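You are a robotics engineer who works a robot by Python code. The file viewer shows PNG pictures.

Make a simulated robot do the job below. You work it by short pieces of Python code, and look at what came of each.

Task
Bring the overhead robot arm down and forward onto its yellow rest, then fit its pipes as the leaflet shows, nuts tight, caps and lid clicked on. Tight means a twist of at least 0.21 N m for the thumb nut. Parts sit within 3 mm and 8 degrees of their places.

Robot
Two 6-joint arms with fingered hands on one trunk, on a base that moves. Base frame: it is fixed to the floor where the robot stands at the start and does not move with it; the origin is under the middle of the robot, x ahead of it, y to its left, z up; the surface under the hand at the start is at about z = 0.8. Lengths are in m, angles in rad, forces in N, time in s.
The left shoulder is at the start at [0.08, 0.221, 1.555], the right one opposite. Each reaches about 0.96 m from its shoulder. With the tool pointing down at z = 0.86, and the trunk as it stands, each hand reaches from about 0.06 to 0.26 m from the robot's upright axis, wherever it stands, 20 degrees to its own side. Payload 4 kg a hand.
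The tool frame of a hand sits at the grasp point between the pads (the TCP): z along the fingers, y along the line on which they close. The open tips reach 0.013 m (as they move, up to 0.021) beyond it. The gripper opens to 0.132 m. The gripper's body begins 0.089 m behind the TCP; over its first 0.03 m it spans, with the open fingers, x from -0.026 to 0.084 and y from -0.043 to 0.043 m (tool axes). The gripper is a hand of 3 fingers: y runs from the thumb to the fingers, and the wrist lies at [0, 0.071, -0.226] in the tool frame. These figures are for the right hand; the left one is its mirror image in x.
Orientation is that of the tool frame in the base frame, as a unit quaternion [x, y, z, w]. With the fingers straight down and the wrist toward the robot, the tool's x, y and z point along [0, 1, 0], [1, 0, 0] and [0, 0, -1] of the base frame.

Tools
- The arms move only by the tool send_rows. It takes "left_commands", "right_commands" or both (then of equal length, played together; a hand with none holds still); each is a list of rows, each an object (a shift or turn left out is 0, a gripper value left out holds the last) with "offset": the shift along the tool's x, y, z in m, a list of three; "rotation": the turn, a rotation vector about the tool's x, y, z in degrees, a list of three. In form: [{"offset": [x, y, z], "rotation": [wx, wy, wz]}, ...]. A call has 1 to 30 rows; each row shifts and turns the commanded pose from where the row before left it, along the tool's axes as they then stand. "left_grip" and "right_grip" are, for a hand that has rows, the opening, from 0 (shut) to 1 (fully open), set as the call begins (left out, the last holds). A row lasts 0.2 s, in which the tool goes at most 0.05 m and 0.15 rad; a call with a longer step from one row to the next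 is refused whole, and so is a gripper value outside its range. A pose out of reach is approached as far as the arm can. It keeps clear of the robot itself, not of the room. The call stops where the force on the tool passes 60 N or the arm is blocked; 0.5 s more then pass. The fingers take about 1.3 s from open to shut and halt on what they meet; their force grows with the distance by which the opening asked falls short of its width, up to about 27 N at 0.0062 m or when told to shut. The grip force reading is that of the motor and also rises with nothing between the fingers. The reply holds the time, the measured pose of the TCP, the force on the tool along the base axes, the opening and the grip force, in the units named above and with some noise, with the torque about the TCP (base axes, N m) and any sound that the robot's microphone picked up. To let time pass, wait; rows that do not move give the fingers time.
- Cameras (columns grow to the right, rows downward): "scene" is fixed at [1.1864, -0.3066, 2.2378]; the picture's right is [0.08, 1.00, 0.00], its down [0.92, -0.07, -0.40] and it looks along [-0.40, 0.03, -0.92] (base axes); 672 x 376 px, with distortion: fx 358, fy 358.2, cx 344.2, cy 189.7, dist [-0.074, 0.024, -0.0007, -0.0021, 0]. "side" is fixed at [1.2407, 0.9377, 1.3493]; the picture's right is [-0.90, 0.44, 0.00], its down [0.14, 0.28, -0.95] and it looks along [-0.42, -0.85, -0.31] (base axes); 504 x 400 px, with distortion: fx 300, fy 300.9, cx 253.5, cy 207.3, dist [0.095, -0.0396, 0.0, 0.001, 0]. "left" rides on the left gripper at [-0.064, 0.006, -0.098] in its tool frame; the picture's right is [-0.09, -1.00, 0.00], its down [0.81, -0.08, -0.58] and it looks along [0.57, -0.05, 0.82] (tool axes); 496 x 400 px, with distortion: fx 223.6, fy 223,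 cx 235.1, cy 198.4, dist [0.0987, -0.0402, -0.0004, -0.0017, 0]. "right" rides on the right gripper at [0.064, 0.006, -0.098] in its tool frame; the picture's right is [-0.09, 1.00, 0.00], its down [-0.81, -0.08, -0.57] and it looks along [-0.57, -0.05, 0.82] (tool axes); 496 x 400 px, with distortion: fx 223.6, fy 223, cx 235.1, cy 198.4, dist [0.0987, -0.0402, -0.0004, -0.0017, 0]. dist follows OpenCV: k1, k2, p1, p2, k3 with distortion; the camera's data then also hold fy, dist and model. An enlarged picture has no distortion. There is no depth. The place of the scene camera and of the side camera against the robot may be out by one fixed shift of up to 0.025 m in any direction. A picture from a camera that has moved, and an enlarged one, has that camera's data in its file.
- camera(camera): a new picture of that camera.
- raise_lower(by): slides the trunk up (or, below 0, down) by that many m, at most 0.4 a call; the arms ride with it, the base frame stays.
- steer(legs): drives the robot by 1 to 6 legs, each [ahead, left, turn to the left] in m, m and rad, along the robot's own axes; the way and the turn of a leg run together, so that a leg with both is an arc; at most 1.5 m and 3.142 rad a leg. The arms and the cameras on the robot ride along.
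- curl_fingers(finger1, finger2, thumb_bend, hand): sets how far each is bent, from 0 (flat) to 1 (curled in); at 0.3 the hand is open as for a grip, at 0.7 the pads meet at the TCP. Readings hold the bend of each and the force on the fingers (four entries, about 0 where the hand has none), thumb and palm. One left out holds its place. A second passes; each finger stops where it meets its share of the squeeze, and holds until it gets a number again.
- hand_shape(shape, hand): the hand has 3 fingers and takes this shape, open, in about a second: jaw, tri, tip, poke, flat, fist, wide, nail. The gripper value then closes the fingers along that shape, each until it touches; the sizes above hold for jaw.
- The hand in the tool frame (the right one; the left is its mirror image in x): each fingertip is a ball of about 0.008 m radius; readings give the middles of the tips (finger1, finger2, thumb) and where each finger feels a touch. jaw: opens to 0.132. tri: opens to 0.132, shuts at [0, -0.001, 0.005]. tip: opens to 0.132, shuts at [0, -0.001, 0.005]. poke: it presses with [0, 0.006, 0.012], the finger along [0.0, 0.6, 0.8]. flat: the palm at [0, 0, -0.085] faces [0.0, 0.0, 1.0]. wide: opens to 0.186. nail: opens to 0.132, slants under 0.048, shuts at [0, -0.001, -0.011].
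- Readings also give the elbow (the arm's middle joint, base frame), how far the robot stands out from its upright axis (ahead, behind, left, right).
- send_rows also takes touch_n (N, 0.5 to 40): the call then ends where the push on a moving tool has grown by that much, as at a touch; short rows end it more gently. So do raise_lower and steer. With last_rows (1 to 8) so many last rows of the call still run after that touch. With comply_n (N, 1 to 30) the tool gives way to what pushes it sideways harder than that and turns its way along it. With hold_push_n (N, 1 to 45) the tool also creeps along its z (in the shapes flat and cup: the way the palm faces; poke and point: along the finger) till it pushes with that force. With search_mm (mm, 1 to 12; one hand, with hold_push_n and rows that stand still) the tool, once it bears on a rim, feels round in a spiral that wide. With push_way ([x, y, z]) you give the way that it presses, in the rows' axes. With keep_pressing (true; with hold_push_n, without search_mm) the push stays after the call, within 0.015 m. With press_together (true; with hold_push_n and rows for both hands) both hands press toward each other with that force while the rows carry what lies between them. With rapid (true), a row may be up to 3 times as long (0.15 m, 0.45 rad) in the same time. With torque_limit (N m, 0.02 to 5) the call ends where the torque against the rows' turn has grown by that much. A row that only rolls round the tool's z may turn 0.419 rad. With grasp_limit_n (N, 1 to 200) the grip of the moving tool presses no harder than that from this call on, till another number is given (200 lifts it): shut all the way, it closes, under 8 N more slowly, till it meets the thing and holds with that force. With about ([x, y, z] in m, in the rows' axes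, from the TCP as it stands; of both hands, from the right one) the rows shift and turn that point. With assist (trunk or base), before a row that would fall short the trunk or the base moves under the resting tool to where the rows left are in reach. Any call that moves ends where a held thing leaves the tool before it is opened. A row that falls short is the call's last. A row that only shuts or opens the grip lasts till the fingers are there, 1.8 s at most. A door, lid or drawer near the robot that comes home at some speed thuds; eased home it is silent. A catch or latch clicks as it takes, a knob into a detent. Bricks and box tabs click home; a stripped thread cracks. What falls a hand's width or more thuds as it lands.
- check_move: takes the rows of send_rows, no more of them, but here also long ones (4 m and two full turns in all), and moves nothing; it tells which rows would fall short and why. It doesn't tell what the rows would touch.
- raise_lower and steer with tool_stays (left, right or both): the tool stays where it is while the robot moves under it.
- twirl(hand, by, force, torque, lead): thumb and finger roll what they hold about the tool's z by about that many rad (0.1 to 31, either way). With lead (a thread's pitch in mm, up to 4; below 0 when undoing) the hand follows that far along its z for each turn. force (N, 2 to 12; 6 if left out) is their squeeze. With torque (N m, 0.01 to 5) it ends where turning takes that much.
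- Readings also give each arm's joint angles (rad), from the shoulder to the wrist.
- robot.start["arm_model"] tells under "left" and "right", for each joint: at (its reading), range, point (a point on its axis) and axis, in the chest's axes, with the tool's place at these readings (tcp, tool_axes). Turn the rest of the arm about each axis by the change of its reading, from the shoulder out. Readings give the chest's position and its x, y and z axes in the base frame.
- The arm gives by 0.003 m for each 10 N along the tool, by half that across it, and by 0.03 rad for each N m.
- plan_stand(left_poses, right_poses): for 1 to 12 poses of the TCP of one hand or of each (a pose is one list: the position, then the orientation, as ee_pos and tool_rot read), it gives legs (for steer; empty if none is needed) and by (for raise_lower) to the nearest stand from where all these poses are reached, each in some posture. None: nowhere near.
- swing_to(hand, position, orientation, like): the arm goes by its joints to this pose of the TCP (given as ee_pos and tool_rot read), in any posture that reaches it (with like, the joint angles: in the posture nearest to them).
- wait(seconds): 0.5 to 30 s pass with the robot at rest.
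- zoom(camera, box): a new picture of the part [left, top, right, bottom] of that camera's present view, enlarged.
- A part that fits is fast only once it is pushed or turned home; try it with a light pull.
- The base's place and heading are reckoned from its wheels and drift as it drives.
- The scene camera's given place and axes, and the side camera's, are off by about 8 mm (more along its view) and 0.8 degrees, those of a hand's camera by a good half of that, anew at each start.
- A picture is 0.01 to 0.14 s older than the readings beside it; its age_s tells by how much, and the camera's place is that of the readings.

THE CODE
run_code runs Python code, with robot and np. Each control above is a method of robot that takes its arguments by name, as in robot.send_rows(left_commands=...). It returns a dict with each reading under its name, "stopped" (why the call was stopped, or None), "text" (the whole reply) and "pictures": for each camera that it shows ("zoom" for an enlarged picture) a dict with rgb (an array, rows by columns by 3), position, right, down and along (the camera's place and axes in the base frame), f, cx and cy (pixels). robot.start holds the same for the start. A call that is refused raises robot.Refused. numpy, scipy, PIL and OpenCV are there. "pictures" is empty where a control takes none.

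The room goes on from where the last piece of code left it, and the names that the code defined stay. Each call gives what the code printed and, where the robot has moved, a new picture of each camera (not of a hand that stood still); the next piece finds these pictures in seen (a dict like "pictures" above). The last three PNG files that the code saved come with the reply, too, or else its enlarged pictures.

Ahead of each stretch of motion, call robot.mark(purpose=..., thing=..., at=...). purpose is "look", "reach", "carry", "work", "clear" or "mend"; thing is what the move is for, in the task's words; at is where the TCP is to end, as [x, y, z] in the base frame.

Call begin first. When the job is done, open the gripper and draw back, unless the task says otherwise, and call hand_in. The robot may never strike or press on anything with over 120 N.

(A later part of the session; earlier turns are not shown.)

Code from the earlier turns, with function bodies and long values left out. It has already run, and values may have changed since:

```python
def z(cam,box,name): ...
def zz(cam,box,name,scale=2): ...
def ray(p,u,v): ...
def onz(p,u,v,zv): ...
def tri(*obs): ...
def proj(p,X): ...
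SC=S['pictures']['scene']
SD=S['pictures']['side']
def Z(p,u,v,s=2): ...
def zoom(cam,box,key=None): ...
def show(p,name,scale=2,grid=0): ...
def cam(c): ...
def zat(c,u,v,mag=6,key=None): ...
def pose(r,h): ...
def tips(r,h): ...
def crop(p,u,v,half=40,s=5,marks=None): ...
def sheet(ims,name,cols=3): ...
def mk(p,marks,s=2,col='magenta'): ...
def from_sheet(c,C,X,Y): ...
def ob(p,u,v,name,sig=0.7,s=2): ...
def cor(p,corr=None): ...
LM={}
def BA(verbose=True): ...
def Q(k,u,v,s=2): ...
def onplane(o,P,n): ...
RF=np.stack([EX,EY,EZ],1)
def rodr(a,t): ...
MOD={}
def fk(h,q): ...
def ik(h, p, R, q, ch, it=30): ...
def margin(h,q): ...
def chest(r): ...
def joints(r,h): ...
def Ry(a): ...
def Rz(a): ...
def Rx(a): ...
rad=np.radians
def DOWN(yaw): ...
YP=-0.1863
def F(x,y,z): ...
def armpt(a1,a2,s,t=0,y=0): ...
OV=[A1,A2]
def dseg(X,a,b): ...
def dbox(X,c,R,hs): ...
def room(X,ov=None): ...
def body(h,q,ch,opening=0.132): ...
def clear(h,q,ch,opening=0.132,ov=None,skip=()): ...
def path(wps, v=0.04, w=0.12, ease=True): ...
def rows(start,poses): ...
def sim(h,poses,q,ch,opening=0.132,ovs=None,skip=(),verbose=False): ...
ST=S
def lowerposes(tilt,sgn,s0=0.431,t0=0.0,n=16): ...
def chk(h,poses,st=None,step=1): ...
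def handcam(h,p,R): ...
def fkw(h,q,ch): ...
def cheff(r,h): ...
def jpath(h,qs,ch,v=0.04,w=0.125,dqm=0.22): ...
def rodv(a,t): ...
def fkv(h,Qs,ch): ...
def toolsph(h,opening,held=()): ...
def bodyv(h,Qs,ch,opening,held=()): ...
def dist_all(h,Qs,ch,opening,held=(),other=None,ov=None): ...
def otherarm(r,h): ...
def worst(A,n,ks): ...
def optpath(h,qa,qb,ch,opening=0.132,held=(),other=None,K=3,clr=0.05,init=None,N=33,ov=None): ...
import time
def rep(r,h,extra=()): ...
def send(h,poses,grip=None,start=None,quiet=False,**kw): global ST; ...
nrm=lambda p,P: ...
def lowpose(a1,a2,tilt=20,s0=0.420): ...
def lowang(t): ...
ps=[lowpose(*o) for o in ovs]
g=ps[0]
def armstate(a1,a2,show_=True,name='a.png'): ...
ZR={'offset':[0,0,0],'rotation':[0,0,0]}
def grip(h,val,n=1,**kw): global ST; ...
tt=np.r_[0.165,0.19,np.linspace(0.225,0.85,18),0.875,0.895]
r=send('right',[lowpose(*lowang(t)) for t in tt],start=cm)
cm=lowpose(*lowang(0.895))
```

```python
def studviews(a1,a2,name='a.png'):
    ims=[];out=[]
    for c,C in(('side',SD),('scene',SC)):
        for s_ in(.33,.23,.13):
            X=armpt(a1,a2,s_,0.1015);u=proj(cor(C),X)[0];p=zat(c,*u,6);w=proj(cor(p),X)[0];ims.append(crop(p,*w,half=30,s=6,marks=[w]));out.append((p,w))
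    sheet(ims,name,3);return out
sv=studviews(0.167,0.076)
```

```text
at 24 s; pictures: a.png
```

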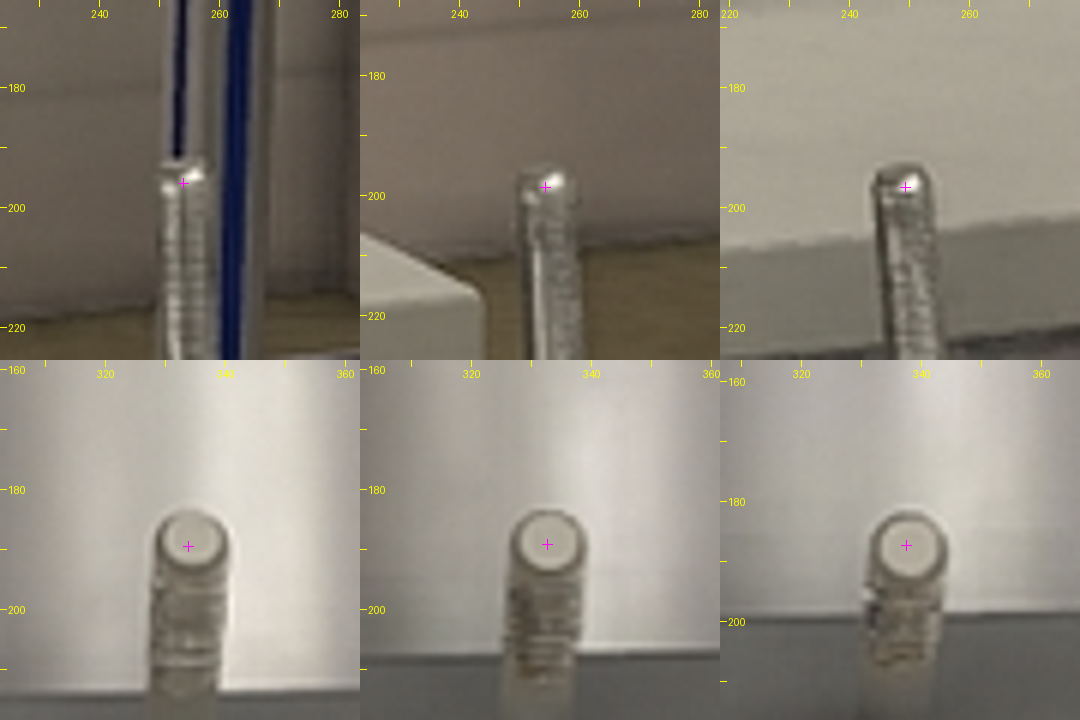

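```python
a1c,a2c=lowang(0.895)
seq=[lowpose(a1c-0.020*k/4,a2c-0.040*(k/4)**1.5) for k in range(1,5)]
r=send('right',seq+[seq[-1]]*0,start=cm,touch_n=8);print(r['right_finger forces'])
cm=seq[-1]
sv=studviews(0.1473,0.036)
```

```text
t 25.8 stop: None | right [ 0.4026 -0.2085  0.9471] F [15.7, -5.1, 5.4] M [0.1, -0.07, 0.03] w 0.0513 gf 26.7 | right joints allow a turn about the tool's z of: [2.443, -1.571]
   err [5.7269 1.35   1.8245] mm [ 0.1358 -0.4582 -0.1454] deg; chest [0.0059, -0.0018, 1.5551]
[12.0, 12.7, 0.1, 0.0, 27.9, 0.0]
at 26 s; pictures: scene, right, side, a.png
```

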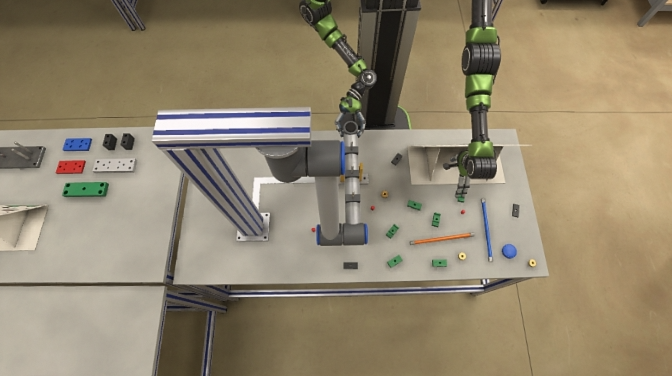

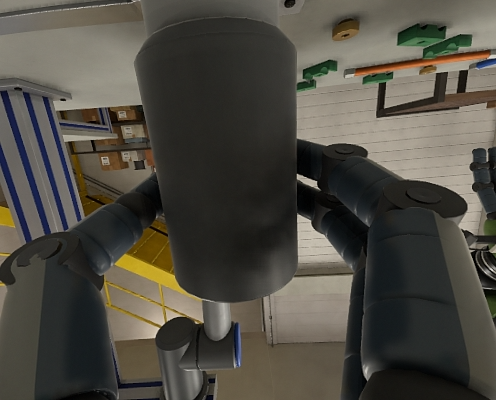

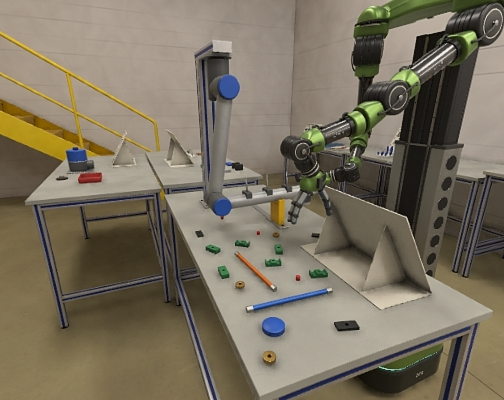

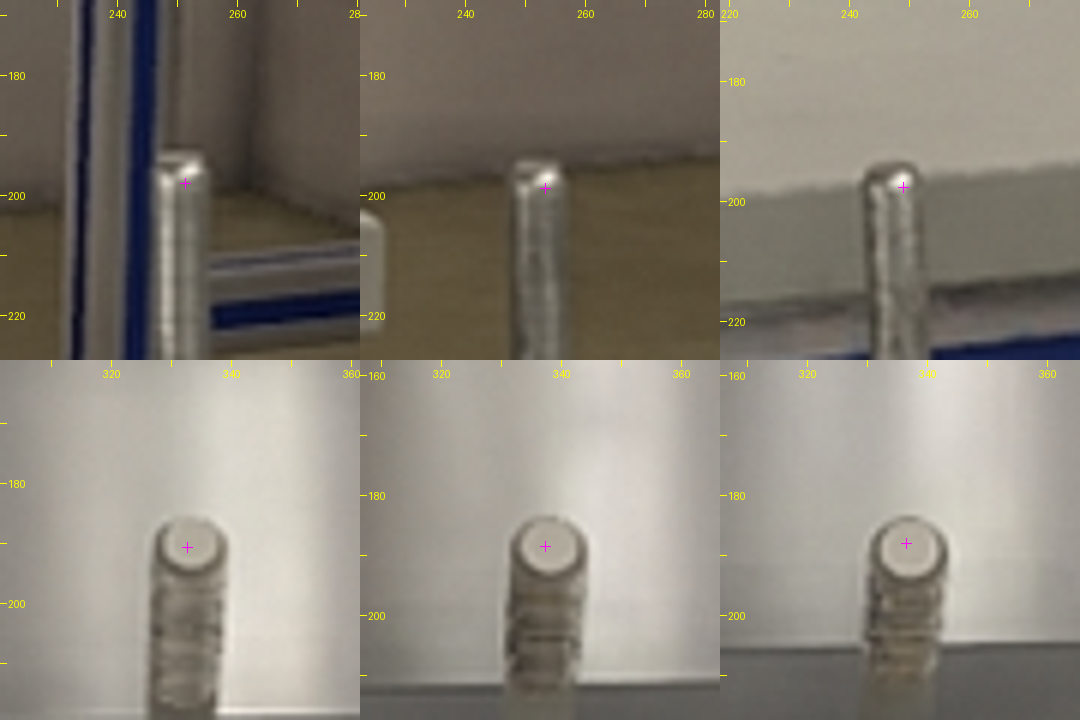

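```python
a1c,a2c=a1c-0.020,a2c-0.040
seq=[lowpose(a1c-0.003*min(k/4,1),a2c-0.0065*k) for k in range(1,10)]
r=send('right',seq,start=cm,touch_n=9);print(r['right_finger forces'])
sv=studviews(0.1473,0.0)
show(zat('side',270,203,6),'b.png')
```

```text
t 28.1 stop: stopped in row 9 (right hand): the force on the tool changed by as much as was asked; the commanded pose now lies on the row's line, as far along as the tool got | right [ 0.4016 -0.2087  0.9303] F [4.3, -4.2, 1.2] M [0.06, -0.02, 0.01] w 0.0506 gf 27.0 | right joints allow a turn about the tool's z of: [2.443, -1.571] / stopped in row 9 (right hand): the force on the tool changed by as much as was asked; the commanded pose now lies on the row's line, as far along as the tool got
   err [6.2328 1.0618 9.7838] mm [ 0.4471 -0.1671 -0.4171] deg; chest [0.0047, -0.0023, 1.5547]
[12.3, 12.0, 0.0, 0.0, 27.9, 0.0]
at 28 s; pictures: scene, right, side, a.png, b.png
```

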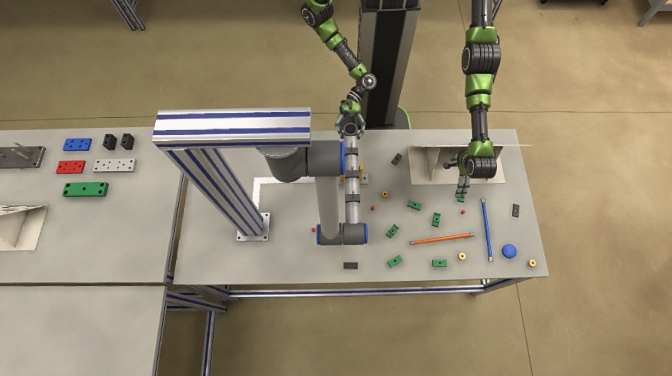

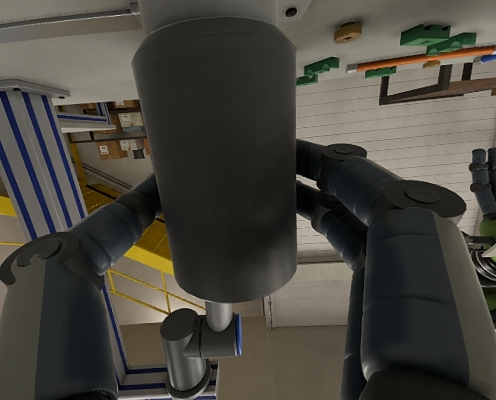

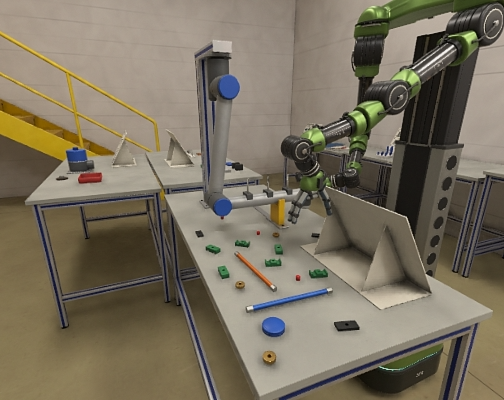

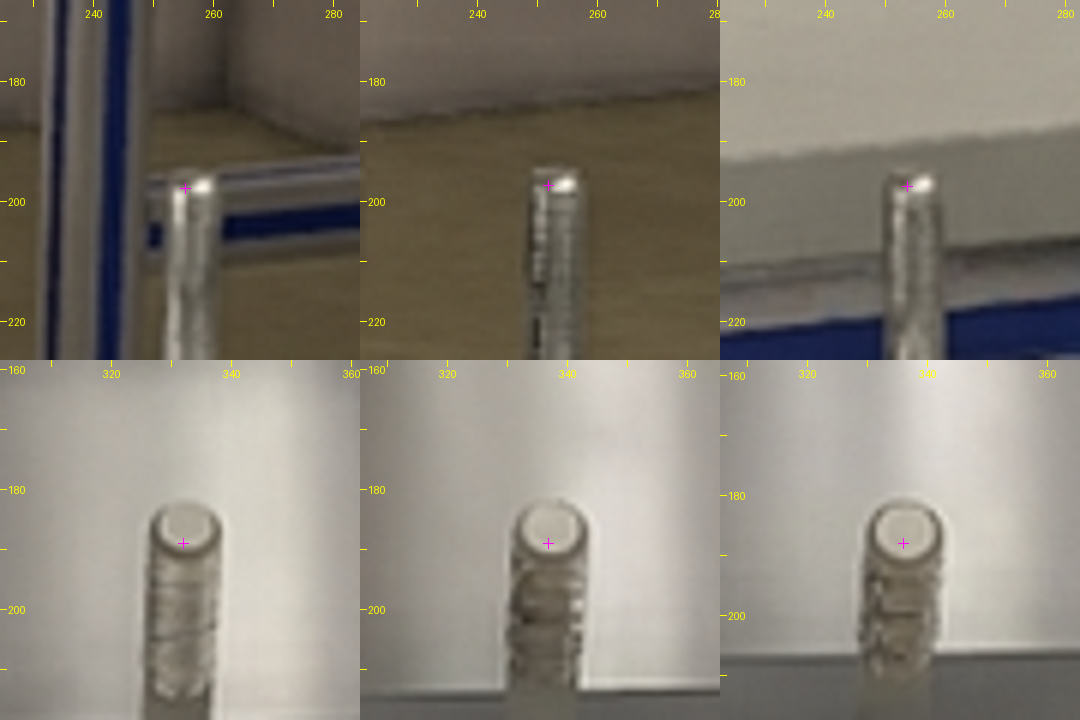

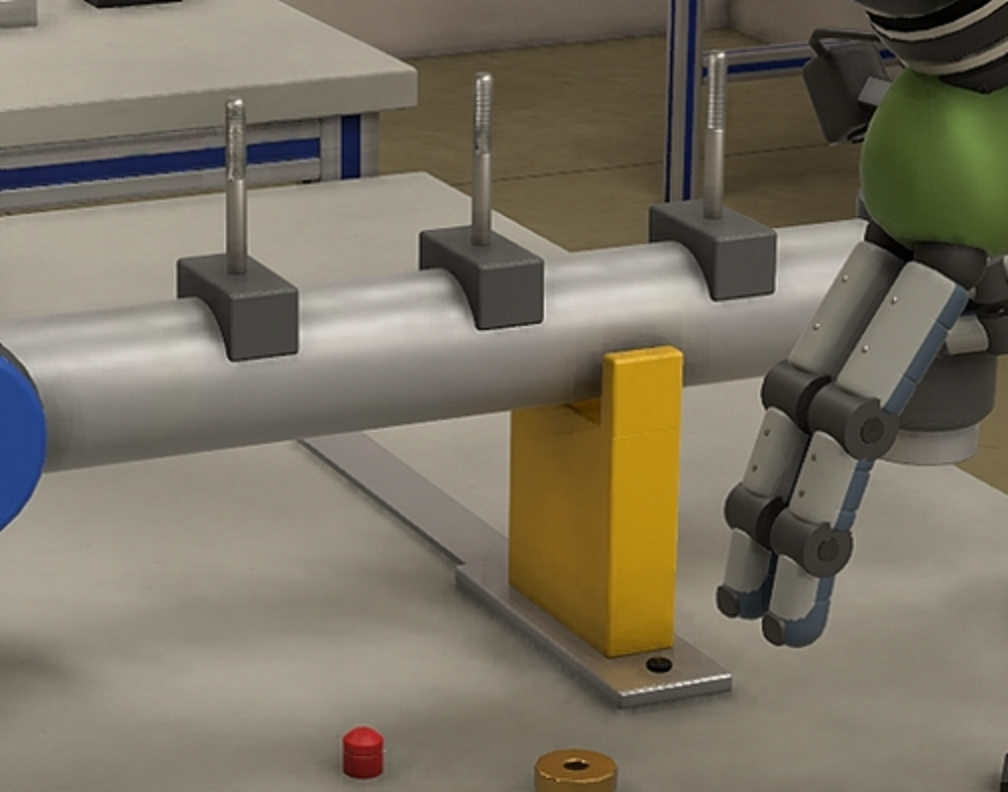

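```python
A1N=0.1447;OV[:]=[A1N,0.0]
STUD=[armpt(A1N,0,s_,0.1015) for s_ in(.33,.23,.13)];print(STUD)
def toolsph(h,opening,held=()):
    sg=1 if h=='right' else -1
    B=[((0,0.045,-0.19),0.042,'hand'),((0,0.018,-0.155),0.04,'hand'),((0,0.016,-0.115),0.031,'palm'),((0,-0.016,-0.115),0.031,'palm'),((sg*0.068,0.006,-0.105),0.02,'cam'),((sg*0.04,0.006,-0.12),0.02,'cam')]
    o=opening/2+0.008
    for sy,xs in((1,(-0.012,0.012)),(-1,(0,))):
        for xx in xs:
            for yy,zz,r in((o,0.005,0.008),(o*.75+0.02,-0.02,0.011),(o*.45+0.03,-0.05,0.012)):B.append(((xx,sy*yy,zz),r,'finger'))
    return B+[(v,r,'held') for v,r in held]
def bodyv(h,Qs,ch,opening,held=()):
    x,R,Ps,As=fkv(h,Qs,ch);sh,el,wr=Ps[1],Ps[2],Ps[4];X=[];r=[];n=[]
    for t in np.linspace(0.0,0.85,5):X.append(sh+(el-sh)*t);r.append(0.052);n.append('upper')
    for t in np.linspace(0.15,0.85,6):X.append(el+(wr-el)*t);r.append(0.046);n.append('fore')
    for s_ in(-1,1):
        X+=[el+s_*0.02*As[2],wr+s_*0.02*As[4]];r+=[0.056,0.05];n+=['elbow','wrist']
    for v,rr,nn in toolsph(h,opening,held):X.append(x+R@np.array(v,float));r.append(rr);n.append(nn)
    return np.stack(X,1),np.array(r),n,x,R
def dcyl(X,a,b,r):
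    d=b-a;L=np.linalg.norm(d);d=d/L;t=(X-(a+b)/2)@d;q=np.stack([np.linalg.norm(X-(a+b)/2-t[:,None]*d,axis=1)-r,np.abs(t)-L/2],1)
    return np.linalg.norm(np.maximum(q,0),axis=1)+np.minimum(q.max(1),0)
WOFF=np.zeros(3)  # world -> odometry shift (small)
def room(X,ov=None):
    X=X-WOFF;a1,a2=OV;D={}
    D['table']=dbox(X,F(0.645,-0.15,0.75),RF,np.array([0.345,0.755,0.051]))
    Rl=RF@Ry(rad(29));D['leaflet']=dbox(X,F(0.462,0.283,0.932),Rl,np.array([0.003,0.212,0.152]))
    D['gusset']=np.minimum(*[dseg(X,F(0.512,y,1.02),F(0.572,y,0.80)) for y in(0.155,0.412)])
    D['post']=dbox(X,F(0.762,-0.592,1.2),RF,np.array([0.042,0.042,0.42]))
    D['beam']=dbox(X,F(0.762,-0.47,1.60),RF,np.array([0.045,0.17,0.04]))
    D['ovbase']=dcyl(X,F(0.763,-0.37,1.335),F(0.763,-0.37,1.57),0.056)
    D['ovsh']=dcyl(X,F(0.763,-0.221,1.4024),F(0.763,-0.33,1.4024),0.05)
    D['ovup']=dseg(X,F(0.763,-0.272,1.4024),armpt(a1,a2,0,0,-0.086))-0.034
    D['ovel']=dcyl(X,armpt(a1,a2,0,0,0.051),armpt(a1,a2,0,0,-0.137),0.043)
    D['ovfore']=dseg(X,armpt(a1,a2,0),armpt(a1,a2,0.43))-0.029
    D['ovwr']=dcyl(X,armpt(a1,a2,0.431,0.04),armpt(a1,a2,0.431,-0.075),0.031)
    D['stud']=np.min([dseg(X,armpt(a1,a2,s,0.03),armpt(a1,a2,s,0.098)) for s in(.13,.23,.33)],0)-0.004
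    D['rest']=dbox(X,F(0.552,YP,0.865),RF,np.array([0.015,0.045,0.064]))
    return D
def wrap(a): return (a+np.pi)%(2*np.pi)-np.pi
def sang(a,u,v):
    u=u-a*(a@u);v=v-a*(a@v);return np.arctan2(a@np.cross(u,v),u@v)
def ikall(h,p,R,ch):
    m=MOD[h];pl=ch[1].T@(p-ch[0]);Rl=ch[1].T@R;P,A=m['P'],m['A']
    wt=m['R'].T@(P[4]-m['tcp']);W=pl+Rl@wt;sh=P[1];out=[]
    d1=sang(A[0],P[4]-sh,W-sh)
    La=np.linalg.norm(P[2]-sh);Lb=np.linalg.norm(P[4]-P[2]);D=np.linalg.norm(W-sh);c=(D*D-La*La-Lb*Lb)/(2*La*Lb)
    if abs(c)>1:return []
    d4=np.arccos(c)-sang(A[2],P[2]-sh,P[4]-P[2]);R4=rodr(A[2],d4);w4=P[2]+R4@(P[4]-P[2])
    for dd1 in(d1,wrap(d1+np.pi)):
        R1=rodr(A[0],dd1);d2=sang(A[1],w4-sh,R1.T@(W-sh));M=(R1@rodr(A[1],d2)@R4).T@Rl@m['R'].T
        t=M@A[5];ang=np.arccos(np.clip(A[3]@t,-1,1));a0=sang(A[4],A[3],A[5])
        for sg in(1,-1):
            d6=sg*ang-a0;R6=rodr(A[4],d6);d5=sang(A[3],R6@A[5],t);M7=(rodr(A[3],d5)@R6).T@M;d7=sang(A[5],A[4],M7@A[4])
            q=wrap(m['q0']+np.array([dd1,d2,d4,d5,d6,d7]))
            if margin(h,q).min()>-0.02:out.append(q)
    return out
for h in('left','right'): print(ikall(h,*pose(ST,h),cheff(ST,h)),joints(ST,h))
# headings of the flat parts from the scene enlargements (corners of the top faces)
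def sheetpt(c,X,Y,zv):
    p,u,v,k=from_sheet(c,None,X,Y);return onz(cor(p),u,v,zv)
CN={'lo1':[(207,42),(298,110),(165,290),(73,217)],'lo2':[(517,52),(624,77),(589,286),(479,258)],'up1':[(1178,93),(1403,168),(1373,263),(1147,186)],
    'up2':[(1698,66),(1761,163),(1554,289),(1490,196)],'up3':[(55,481),(301,486),(312,599),(63,595)],'pl1':[(916,793),(1002,846),(883,1005),(796,951)],'pl3':[(1219,785),(1324,806),(1311,1015),(1206,991)]}
HD={}
for k,cs in CN.items():
    X=np.array([sheetpt('scene',*c_,LM[k][2]) for c_ in cs]);e=np.roll(X,-1,0)-X;e1=(e[0]-e[2])/2;e2=(e[1]-e[3])/2
    if np.linalg.norm(e1)<np.linalg.norm(e2):e1,e2=e2,e1
    HD[k]=np.degrees(np.arctan2(e1[1],e1[0]))%180;print(k,X.mean(0),LM[k],round(HD[k],1),round(np.degrees(np.arctan2(e2[1],e2[0]))%180,1),np.linalg.norm(e1).round(4),np.linalg.norm(e2).round(4))
for n,X,Y in[('orA',138,1277),('orB',585,1259),('blA',892,1212),('blB',1265,1305),('lid',1622,897)]:print(n,sheetpt('scene',X,Y,0.81 if n!='lid' else 0.817))
```

```text
[array([ 0.49  , -0.2153,  1.0334]), array([ 0.5899, -0.2211,  1.0334]), array([ 0.6897, -0.227 ,  1.0334])]
[array([-0.0699,  0.931 ,  0.3036,  0.0488, -1.9376,  0.0709])] [-0.07   0.897  0.374  0.049 -1.967  0.072]
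[array([-0.7259, -0.464 ,  1.5303,  1.7648,  1.4025, -2.8661]), array([-0.7259, -0.464 ,  1.5303, -1.3767, -1.4025,  0.2754])] [-0.726 -0.464  1.527 -1.382 -1.401  0.281]
lo1 [ 0.7885 -0.0672  0.8171] [ 0.7891 -0.068   0.8171] 137.5 45.8 0.0532 0.026
lo2 [0.7531 0.1216 0.8171] [0.7545 0.1212 0.8171] 160.4 70.9 0.0526 0.0256
up1 [0.6843 0.0401 0.8168] [0.6842 0.0399 0.8168] 65.4 154.6 0.0551 0.0253
up2 [ 0.912  -0.0735  0.8168] [ 0.9121 -0.0737  0.8168] 116.3 27.0 0.0554 0.0247
up3 [0.9351 0.1036 0.8169] [0.935  0.1032 0.8169] 84.5 174.3 0.0555 0.0254
pl1 [ 0.4598 -0.0041  0.8093] [ 0.4596 -0.0042  0.8093] 139.5 49.7 0.055 0.0255
pl3 [0.7415 0.4743 0.8093] [0.7414 0.4745 0.8093] 161.5 72.3 0.0557 0.0255
orA [ 0.8431 -0.0046  0.81  ]
orB [0.8303 0.269  0.81  ]
blA [0.6755 0.3412 0.81  ]
blB [0.9472 0.3123 0.81  ]
lid [0.9124 0.3969 0.817 ]
at 28 s; pictures: none, as the robot has not moved
```

```python
LM['or']=np.array([0.8367,0.1322,0.81]);LM['bl']=np.array([0.8113,0.3267,0.81]);LM['lid']=np.array([0.9124,0.3969,0.817])
HD['or']=np.degrees(np.arctan2(0.2736,-0.0128));HD['bl']=np.degrees(np.arctan2(-0.0289,0.2717))%180;HD['lo3']=157.;HD['pl2']=86.
def mkch(bx,by,zs,hd=0): return (np.array([bx+0.006,by,zs]),Rz(rad(hd))@Ry(0.003))
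def evalpose(h,p,R,ch,opening=0.045,held=(),lift=0.08):
    best=None
    for q in ikall(h,p,R,ch):
        if q[4]>0.3: continue
        qs=[q]
        if lift:
            c=ikall(h,p+[0,0,lift],R,ch)
            if not c:continue
            q2=min(c,key=lambda x:np.abs(x-q).max())
            if np.abs(q2-q).max()>0.7:continue
            qs.append(q2)
        qs=np.array(qs);A,n,ks,_,_=dist_all(h,qs,ch,opening,held)
        fi=[i for i,x in enumerate(n) if x in('finger','held')]
        for k in('table','stud','ovfore','ovwr'):A[:,fi,ks.index(k)]=1
        mg=min(margin(h,x)[[0,1,3,4,5]].min() for x in qs);el=qs[:,2].min()-0.21
        sc=min(mg/0.12,A.min()/0.02,el/0.3,(2.565-qs[:,2].max())/0.1,np.abs(qs[:,4]).min()/0.3)
        if best is None or sc>best[0]:best=(sc,q,worst(A,n,ks),mg,el)
    return best or (-1,None,None,0,0)
TASK={}
for k in['lo1','lo2','lo3','or','bl','up1','up2','up3','pl1','pl2','pl3']:TASK[k]=(np.r_[LM[k][:2],0.815],[HD[k]+90,HD[k]-90])
TASK['pl2L']=(TASK['pl2'][0],[86,-94])
for k in['nut1','nut2','nut3','cap2','cap3','lid']:TASK[k]=(np.r_[LM[k][:2],0.815],list(range(-180,180,45)))
for i in range(3):TASK['st%d'%(i+1)]=(np.r_[STUD[i][:2],0.985],[176.65])
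TASK['wr']=(armpt(A1N,0,0.431,0.055),list(range(-180,180,45)))
t0=time.time();FE={}
for bx in(0.1,0.17,0.24,0.31):
  for by in(-0.12,-0.04,0.04,0.12,0.2):
    for zs in(1.28,1.36,1.44,1.52):
        ch=mkch(bx,by,zs);FE[(bx,by,zs)]={k:max(evalpose('left',p,DOWN(y),ch)[0] for y in ys) for k,(p,ys) in TASK.items()}
print(time.time()-t0)
for k,v in sorted(FE.items(),key=lambda kv:-sum(x>0.7 for x in kv[1].values()))[:22]:print(k,'miss:',[n for n,x in v.items() if x<=0.7])
```

```text
18.541218996047974
(0.31, 0.12, 1.52) miss: ['lo1', 'lo3', 'up1', 'up2', 'pl1', 'pl2', 'pl3', 'pl2L', 'cap3']
(0.24, -0.12, 1.52) miss: ['lo3', 'or', 'up1', 'up2', 'up3', 'pl1', 'pl2', 'pl2L', 'nut2', 'nut3', 'lid']
(0.31, -0.12, 1.52) miss: ['lo2', 'lo3', 'or', 'up1', 'up3', 'pl1', 'pl2', 'pl3', 'pl2L', 'nut3', 'cap3']
(0.17, -0.04, 1.52) miss: ['lo1', 'lo3', 'or', 'bl', 'up1', 'up2', 'up3', 'pl1', 'pl2', 'pl2L', 'nut2', 'nut3', 'lid']
(0.24, -0.04, 1.52) miss: ['lo3', 'or', 'up1', 'up2', 'up3', 'pl1', 'pl2', 'pl3', 'pl2L', 'nut2', 'nut3', 'cap3', 'lid']
(0.24, 0.04, 1.52) miss: ['lo1', 'lo3', 'up1', 'up2', 'up3', 'pl1', 'pl2', 'pl3', 'pl2L', 'nut2', 'nut3', 'cap3', 'lid']
(0.24, 0.12, 1.52) miss: ['lo1', 'lo3', 'up1', 'up2', 'up3', 'pl1', 'pl2', 'pl3', 'pl2L', 'nut2', 'nut3', 'cap3', 'lid']
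(0.31, -0.04, 1.52) miss: ['lo2', 'lo3', 'or', 'up1', 'up2', 'up3', 'pl1', 'pl2', 'pl3', 'pl2L', 'nut3', 'cap2', 'cap3']
(0.31, 0.04, 1.52) miss: ['lo2', 'lo3', 'or', 'up1', 'up2', 'pl1', 'pl2', 'pl3', 'pl2L', 'nut1', 'nut3', 'cap2', 'cap3']
(0.17, -0.12, 1.44) miss: ['lo2', 'lo3', 'or', 'up1', 'up2', 'up3', 'pl1', 'pl2', 'pl3', 'pl2L', 'nut2', 'nut3', 'cap3', 'lid']
(0.24, 0.12, 1.44) miss: ['lo1', 'lo2', 'lo3', 'or', 'bl', 'up1', 'up2', 'pl1', 'pl2', 'pl3', 'pl2L', 'nut1', 'cap2', 'cap3']
(0.31, 0.2, 1.52) miss: ['lo1', 'lo3', 'up1', 'up2', 'up3', 'pl1', 'pl2', 'pl3', 'pl2L', 'nut1', 'cap2', 'cap3', 'st2', 'st3']
(0.17, -0.12, 1.52) miss: ['lo1', 'lo2', 'lo3', 'or', 'bl', 'up1', 'up2', 'up3', 'pl1', 'pl2', 'pl3', 'pl2L', 'nut2', 'nut3', 'lid']
(0.17, -0.04, 1.44) miss: ['lo2', 'lo3', 'or', 'bl', 'up1', 'up2', 'up3', 'pl1', 'pl2', 'pl3', 'pl2L', 'nut2', 'nut3', 'cap3', 'lid']
(0.17, 0.04, 1.44) miss: ['lo1', 'lo2', 'lo3', 'or', 'up1', 'up2', 'up3', 'pl1', 'pl2', 'pl3', 'pl2L', 'nut2', 'nut3', 'cap3', 'lid']
(0.17, 0.04, 1.52) miss: ['lo1', 'lo3', 'bl', 'up1', 'up2', 'up3', 'pl1', 'pl2', 'pl3', 'pl2L', 'nut2', 'nut3', 'cap2', 'cap3', 'lid']
(0.31, 0.12, 1.44) miss: ['lo2', 'lo3', 'or', 'bl', 'up1', 'up2', 'up3', 'pl1', 'pl2', 'pl3', 'pl2L', 'nut1', 'cap2', 'cap3', 'lid']
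(0.1, -0.12, 1.44) miss: ['lo1', 'lo2', 'lo3', 'or', 'bl', 'up1', 'up2', 'up3', 'pl1', 'pl2', 'pl3', 'pl2L', 'nut2', 'nut3', 'cap3', 'lid']
(0.1, -0.12, 1.52) miss: ['lo1', 'lo2', 'lo3', 'or', 'bl', 'up1', 'up2', 'up3', 'pl1', 'pl2', 'pl3', 'pl2L', 'nut2', 'nut3', 'cap3', 'lid']
(0.1, -0.04, 1.44) miss: ['lo1', 'lo2', 'lo3', 'or', 'bl', 'up1', 'up2', 'up3', 'pl1', 'pl2', 'pl3', 'pl2L', 'nut2', 'nut3', 'cap3', 'lid']
(0.1, -0.04, 1.52) miss: ['lo1', 'lo2', 'lo3', 'or', 'bl', 'up1', 'up2', 'up3', 'pl1', 'pl2', 'pl3', 'pl2L', 'nut2', 'nut3', 'cap3', 'lid']
(0.1, 0.04, 1.36) miss: ['lo1', 'lo2', 'lo3', 'or', 'bl', 'up1', 'up2', 'up3', 'pl1', 'pl2', 'pl3', 'pl2L', 'nut2', 'nut3', 'cap3', 'lid']
at 28 s; pictures: none, as the robot has not moved
```

```python
def evalpose(h,p,R,ch,opening=0.045,held=(),lift=0.05,full=False):
    best=(-1,None,None,0,0)
    for q in ikall(h,p,R,ch):
        if q[4]>0: continue
        qs=[q]
        if lift:
            c=ikall(h,p+[0,0,lift],R,ch)
            if not c:continue
            q2=min(c,key=lambda x:np.abs(x-q).max())
            if np.abs(q2-q).max()>0.7:continue
            qs.append(q2)
        qs=np.array(qs);mg=min(margin(h,x)[[0,1,3,4,5]].min() for x in qs);el=qs[:,2].min()-0.21
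        sc=min(mg/0.12,el/0.3,(2.565-qs[:,2].max())/0.1,np.abs(qs[:,4]).min()/0.25)
        if sc<0.3 and not full:continue
        A,n,ks,_,_=dist_all(h,qs,ch,opening,held)
        fi=[i for i,x in enumerate(n) if x in('finger','held')]
        for k in('table','stud','ovfore','ovwr'):A[:,fi,ks.index(k)]=1
        sc=min(sc,A.min()/0.02)
        if sc>best[0]:best=(sc,q,worst(A,n,ks),mg,el)
    return best
for k in['nut1','nut2','nut3','cap2','cap3','lid','wr']:TASK[k]=(TASK[k][0],list(range(-180,180,30)))
BX=(0.1,0.15,0.2,0.25,0.3,0.33);BY=(-0.2,-0.12,-0.04,0.04,0.12,0.2,0.27);ZS=(1.3,1.36,1.42,1.48,1.53,1.58)
t0=time.time();FE={}
def fe(h,bx,by,zs,hd=0):
    ch=mkch(bx,by,zs,hd);o={}
    for k,(p,ys) in TASK.items():
        b=(-1,None)
        for y in ys:
            s_=evalpose(h,p,DOWN(y),ch)[0]
            if s_>b[0]:b=(s_,y)
            if s_>1.3:break
        o[k]=b
    return o
for bx in BX:
  for by in BY:
    for zs in ZS: FE[('left',bx,by,zs)]=fe('left',bx,by,zs)
  print(bx,time.time()-t0)
```

```text
0.1 5.379631042480469
0.15 11.453723430633545
0.2 18.121574640274048
0.25 27.249335050582886
0.3 37.739362716674805
0.33 48.325342655181885
at 28 s; pictures: none, as the robot has not moved
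```

```python
for bx in BX:
  for by in BY:
    for zs in ZS: FE[('right',bx,by,zs)]=fe('right',bx,by,zs)
for bx in BX:
  for by in BY:
    s_=''
    for h in('left','right'):
        s_+=' | '+h[0].upper()+': '+' '.join(k for k in TASK if max(FE[(h,bx,by,zs)][k][0] for zs in ZS)>0.7)
    print(bx,by,s_)
```

```text
0.1 -0.2  | L: lo1 lo2 nut1 cap2 cap3 st1 st2 st3 wr | R: lo1 nut1 st1 st2 st3 wr
0.1 -0.12  | L: lo1 lo2 nut1 cap2 cap3 st1 st2 st3 wr | R: lo1 nut1 st1 st2 st3 wr
0.1 -0.04  | L: lo1 lo2 nut1 cap2 cap3 st1 st2 st3 wr | R: lo1 lo2 nut1 st1 wr
0.1 0.04  | L: lo2 or nut1 cap2 cap3 st1 st2 st3 wr | R: lo1 lo2 nut1 cap2 wr
0.1 0.12  | L: nut1 st1 st2 wr | R: lo1 nut1 cap2 st1 st2 st3
0.1 0.2  | L: pl3 nut1 cap3 st1 wr | R: lo1 lo2 or nut1 cap2 st1 st2 st3 wr
0.1 0.27  | L: pl3 wr | R: lo1 lo2 nut1 cap2 cap3 st1 st2 st3 wr
0.15 -0.2  | L: lo1 lo2 up2 nut1 cap2 cap3 st1 st2 st3 wr | R: lo1 nut1 st1 st2 st3 wr
0.15 -0.12  | L: lo1 lo2 bl nut1 cap2 cap3 st1 st2 st3 wr | R: lo1 lo2 nut1 st1 st2 st3 wr
0.15 -0.04  | L: lo1 lo2 lo3 nut1 cap2 cap3 st1 st2 st3 wr | R: lo1 lo2 or up2 nut1 cap2 st1 wr
0.15 0.04  | L: lo2 lo3 or bl pl3 nut1 cap2 cap3 st1 st2 st3 wr | R: lo1 lo2 up2 nut1 cap2 wr
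0.15 0.12  | L: bl nut1 cap3 st1 st2 st3 wr | R: lo1 lo2 up2 nut1 cap2 cap3 st2 st3
0.15 0.2  | L: lo2 lo3 bl pl3 nut1 cap3 st1 st2 wr | R: lo1 lo2 or up2 nut1 cap2 cap3 st1 st2 st3 wr
0.15 0.27  | L: bl pl3 cap3 wr | R: lo1 lo2 up2 nut1 cap2 cap3 st1 st2 st3 wr
0.2 -0.2  | L: lo1 lo2 or up1 up2 up3 nut1 nut2 cap2 cap3 st1 st2 st3 wr | R: lo1 up1 nut1 st1 st2 st3 wr
0.2 -0.12  | L: lo1 lo2 lo3 bl up2 nut1 nut2 cap2 cap3 st1 st2 st3 wr | R: lo1 lo2 up1 nut1 st1 st2 st3 wr
0.2 -0.04  | L: lo1 lo2 or bl pl3 nut1 nut2 cap2 cap3 lid st1 st2 st3 wr | R: lo1 lo2 or up1 up2 nut1 cap3 st1 st2 wr
0.2 0.04  | L: lo1 lo2 or bl pl3 nut1 nut2 cap2 cap3 lid st1 st2 st3 wr | R: lo1 lo2 or up1 up2 nut1 cap2 cap3 wr
0.2 0.12  | L: lo2 or bl pl3 nut1 nut2 cap2 cap3 lid st1 st2 st3 wr | R: lo1 lo2 or up2 nut1 cap2 cap3 st2 st3
0.2 0.2  | L: lo2 bl pl3 nut1 nut2 cap3 lid st1 st2 wr | R: lo1 lo2 or bl up1 up2 up3 nut1 nut2 cap2 cap3 st1 st2 st3 wr
0.2 0.27  | L: or bl pl3 cap3 lid wr | R: lo1 lo2 bl up1 up2 pl3 nut1 nut2 cap2 cap3 st1 st2 st3 wr
0.25 -0.2  | L: lo1 lo2 lo3 or bl up2 up3 pl3 pl2L nut1 nut2 cap2 cap3 st1 st2 st3 wr | R: lo1 lo2 up1 nut1 st1 st2 st3 wr
0.25 -0.12  | L: lo1 lo2 bl up2 pl3 pl2L nut1 nut2 cap2 cap3 lid st1 st2 st3 wr | R: lo1 lo2 or up1 nut1 cap2 cap3 st1 st2 st3 wr
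0.25 -0.04  | L: lo1 lo2 or bl up2 pl3 nut1 nut2 cap2 cap3 lid st1 st2 st3 wr | R: lo1 lo2 or up1 up2 up3 nut1 cap2 cap3 st1 st2 wr
0.25 0.04  | L: lo1 lo2 or bl up3 pl3 nut1 nut2 nut3 cap2 cap3 lid st1 st2 st3 wr | R: lo1 lo2 or up1 up2 up3 nut1 nut2 cap2 cap3 wr
0.25 0.12  | L: lo2 or bl pl3 nut1 nut2 nut3 cap2 cap3 lid st1 st2 st3 wr | R: lo1 lo2 or bl up1 up2 nut1 nut2 cap2 cap3 st3 wr
0.25 0.2  | L: lo2 or bl pl3 nut2 nut3 cap3 lid st1 st2 st3 wr | R: lo1 lo2 or bl up1 up2 up3 nut1 nut2 cap2 cap3 st1 st2 st3 wr
0.25 0.27  | L: lo2 bl pl3 nut2 nut3 cap3 lid st1 wr | R: lo1 lo2 lo3 or bl up2 up3 nut1 nut2 cap2 cap3 st1 st2 st3 wr
0.3 -0.2  | L: lo1 lo2 or bl up2 up3 pl3 pl2L nut1 nut2 cap2 cap3 lid st1 st2 st3 wr | R: lo1 lo2 up1 nut1 cap2 st1 st2 st3 wr
0.3 -0.12  | L: lo1 lo2 bl up2 pl3 pl2L nut1 nut2 nut3 cap2 cap3 lid st1 st2 st3 wr | R: lo1 lo2 or up1 up3 nut1 cap2 cap3 st1 st2 st3 wr
0.3 -0.04  | L: lo1 lo2 or bl up2 pl3 pl2L nut1 nut2 nut3 cap2 cap3 lid st1 st2 st3 wr | R: lo1 lo2 or up1 up3 nut1 nut2 cap3 st1 st2 st3
0.3 0.04  | L: lo1 lo2 or bl up2 up3 pl3 nut1 nut2 nut3 cap2 cap3 lid st1 st2 st3 wr | R: lo1 lo2 or bl up1 up2 up3 nut1 nut2 cap2 cap3
0.3 0.12  | L: lo2 or bl up3 pl3 nut1 nut2 nut3 cap2 cap3 lid st1 st2 st3 wr | R: lo1 lo2 or bl up1 up2 up3 nut1 nut2 cap2 cap3 st3
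0.3 0.2  | L: lo2 or bl pl3 nut1 nut2 nut3 cap2 cap3 lid st1 st2 st3 wr | R: lo1 lo2 or bl up2 up3 pl3 nut1 nut2 cap2 cap3 lid st1 st2 st3 wr
0.3 0.27  | L: lo2 or bl pl3 nut2 nut3 cap3 lid st1 wr | R: lo1 lo2 or bl up2 up3 pl3 nut1 nut2 nut3 cap2 cap3 lid st1 st2 st3 wr
0.33 -0.2  | L: lo1 lo2 or bl up2 up3 pl3 pl2L nut1 nut2 nut3 cap2 cap3 lid st1 st2 st3 wr | R: lo2 or up1 up2 nut1 cap2 st1 st2 st3 wr
0.33 -0.12  | L: lo1 lo2 bl up2 pl3 pl2L nut1 nut2 nut3 cap2 cap3 lid st1 st2 st3 wr | R: lo1 lo2 or up1 up3 nut1 cap3 st1 st2 st3 wr
0.33 -0.04  | L: lo1 lo2 or bl up2 pl3 pl2L nut1 nut2 nut3 cap2 cap3 lid st1 st2 st3 wr | R: lo1 lo2 or up1 up3 nut1 nut2 cap3 st1 st2 st3 wr
0.33 0.04  | L: lo1 lo2 or bl up3 pl3 nut1 nut2 nut3 cap2 cap3 lid st1 st2 st3 wr | R: lo1 lo2 or bl up1 up2 up3 nut1 nut2 cap2 cap3
0.33 0.12  | L: lo1 lo2 or bl up3 pl3 nut1 nut2 nut3 cap2 cap3 lid st1 st2 st3 wr | R: lo1 lo2 or bl up1 up2 up3 pl3 nut1 nut2 cap2 cap3 lid st1 st3
0.33 0.2  | L: lo2 or bl up3 pl3 nut1 nut2 nut3 cap2 cap3 lid st1 st2 st3 wr | R: lo1 lo2 or bl up2 up3 pl3 nut1 nut2 cap2 cap3 lid st1 st2 st3 wr
0.33 0.27  | L: lo2 or bl up3 pl3 nut1 nut2 nut3 cap3 lid st1 wr | R: lo1 lo2 or bl up2 up3 pl3 nut1 nut2 nut3 cap2 cap3 lid st1 st2 st3 wr
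at 28 s; pictures: none, as the robot has not moved
```

```python
HARD=['lo3','or','bl','up1','up2','up3','pl1','pl2L','pl3','nut3','lid','st1','st3','wr']
ZS2=np.arange(1.28,1.586,0.03)
def bestz(h,k,bx,by,hd,thr=0.7):
    p,ys=TASK[k];ok=[]
    for zs in ZS2:
        ch=mkch(bx,by,zs,hd)
        for y in ys:
            if evalpose(h,p,DOWN(y),ch)[0]>thr: ok.append(round(zs,2));break
    return ok
t0=time.time();RES={}
for hd in(-15,0,15):
  for bx in(0.24,0.28,0.32):
    for by in(-0.3,-0.25,-0.2,-0.15,-0.1):
        o={k:bestz('left',k,bx,by,hd) for k in HARD};o2={k:bestz('right',k,bx,by,hd) for k in('up1','pl1')}
        RES[(bx,by,hd)]=(o,o2)
        print(bx,by,hd,'miss L',[k for k in o if not o[k]],'R ok',[k for k in o2 if o2[k]])
print(time.time()-t0)
```

```text
0.24 -0.3 -15 miss L ['lo3', 'pl1', 'nut3', 'lid'] R ok []
0.24 -0.25 -15 miss L ['lo3', 'pl1', 'nut3'] R ok []
0.24 -0.2 -15 miss L ['lo3', 'up1', 'pl1', 'nut3'] R ok []
0.24 -0.15 -15 miss L ['lo3', 'up1', 'pl1'] R ok ['up1']
0.24 -0.1 -15 miss L ['lo3', 'or', 'up1', 'up3', 'pl1'] R ok ['up1']
0.28 -0.3 -15 miss L ['lo3', 'pl1', 'nut3'] R ok []
0.28 -0.25 -15 miss L ['lo3', 'pl1', 'nut3'] R ok []
0.28 -0.2 -15 miss L ['lo3', 'up1', 'pl1'] R ok ['up1']
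0.28 -0.15 -15 miss L ['lo3', 'up1', 'pl1'] R ok ['up1']
0.28 -0.1 -15 miss L ['lo3', 'or', 'up1', 'pl1'] R ok ['up1']
0.32 -0.3 -15 miss L ['lo3', 'pl1', 'pl3', 'nut3'] R ok ['up1']
0.32 -0.25 -15 miss L ['lo3', 'pl1'] R ok ['up1']
0.32 -0.2 -15 miss L ['lo3', 'up1', 'pl1'] R ok ['up1']
0.32 -0.15 -15 miss L ['lo3', 'up1', 'pl1'] R ok ['up1']
0.32 -0.1 -15 miss L ['lo3', 'or', 'up1', 'up3', 'pl1'] R ok ['up1']
0.24 -0.3 0 miss L ['lo3', 'pl1', 'pl3', 'nut3', 'lid'] R ok []
0.24 -0.25 0 miss L ['lo3', 'pl1', 'nut3', 'lid'] R ok ['up1']
0.24 -0.2 0 miss L ['up1', 'pl1', 'nut3', 'lid'] R ok ['up1']
0.24 -0.15 0 miss L ['or', 'up1', 'pl1', 'nut3'] R ok ['up1']
0.24 -0.1 0 miss L ['lo3', 'or', 'up1', 'up3', 'pl1', 'nut3'] R ok ['up1']
0.28 -0.3 0 miss L ['lo3', 'pl1', 'pl3', 'nut3', 'lid'] R ok ['up1']
0.28 -0.25 0 miss L ['up1', 'pl1', 'nut3'] R ok ['up1']
0.28 -0.2 0 miss L ['lo3', 'up1', 'pl1', 'nut3'] R ok ['up1']
0.28 -0.15 0 miss L ['lo3', 'or', 'up1', 'pl1'] R ok ['up1']
0.28 -0.1 0 miss L ['lo3', 'or', 'up1', 'up3', 'pl1'] R ok ['up1']
0.32 -0.3 0 miss L ['lo3', 'pl1', 'nut3'] R ok ['up1']
0.32 -0.25 0 miss L ['lo3', 'up1', 'pl1', 'nut3'] R ok ['up1']
0.32 -0.2 0 miss L ['lo3', 'up1', 'pl1'] R ok ['up1']
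0.32 -0.15 0 miss L ['lo3', 'or', 'up1', 'pl1'] R ok ['up1']
0.32 -0.1 0 miss L ['lo3', 'or', 'up1', 'up3', 'pl1'] R ok ['up1']
0.24 -0.3 15 miss L ['lo3', 'bl', 'up3', 'pl1', 'pl3', 'nut3', 'lid'] R ok ['up1']
0.24 -0.25 15 miss L ['lo3', 'up1', 'pl1', 'pl2L', 'pl3', 'nut3', 'lid'] R ok ['up1']
0.24 -0.2 15 miss L ['lo3', 'or', 'up1', 'up3', 'pl1', 'pl2L', 'pl3', 'nut3', 'lid'] R ok ['up1']
0.24 -0.15 15 miss L ['lo3', 'or', 'up1', 'up3', 'pl1', 'pl2L', 'pl3', 'nut3', 'lid'] R ok ['up1']
0.24 -0.1 15 miss L ['or', 'up1', 'up2', 'up3', 'pl1', 'pl2L', 'pl3', 'nut3', 'lid'] R ok ['up1']
0.28 -0.3 15 miss L ['lo3', 'pl1', 'pl3', 'nut3', 'lid'] R ok ['up1']
0.28 -0.25 15 miss L ['lo3', 'pl1', 'nut3', 'lid'] R ok ['up1']
0.28 -0.2 15 miss L ['lo3', 'up1', 'pl1', 'pl3', 'nut3', 'lid'] R ok ['up1']
0.28 -0.15 15 miss L ['or', 'up1', 'up3', 'pl1', 'nut3', 'lid'] R ok ['up1']
0.28 -0.1 15 miss L ['lo3', 'or', 'up1', 'up3', 'pl1', 'pl2L', 'nut3'] R ok ['up1']
0.32 -0.3 15 miss L ['lo3', 'pl1', 'pl3', 'nut3', 'lid'] R ok ['up1']
0.32 -0.25 15 miss L ['lo3', 'up1', 'pl1', 'nut3', 'lid'] R ok ['up1']
0.32 -0.2 15 miss L ['up1', 'pl1', 'nut3'] R ok ['up1']
0.32 -0.15 15 miss L ['or', 'up1', 'pl1', 'nut3'] R ok ['up1']
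0.32 -0.1 15 miss L ['lo3', 'or', 'up1', 'up3', 'pl1'] R ok ['up1']
43.09211802482605
at 28 s; pictures: none, as the robot has not moved
```

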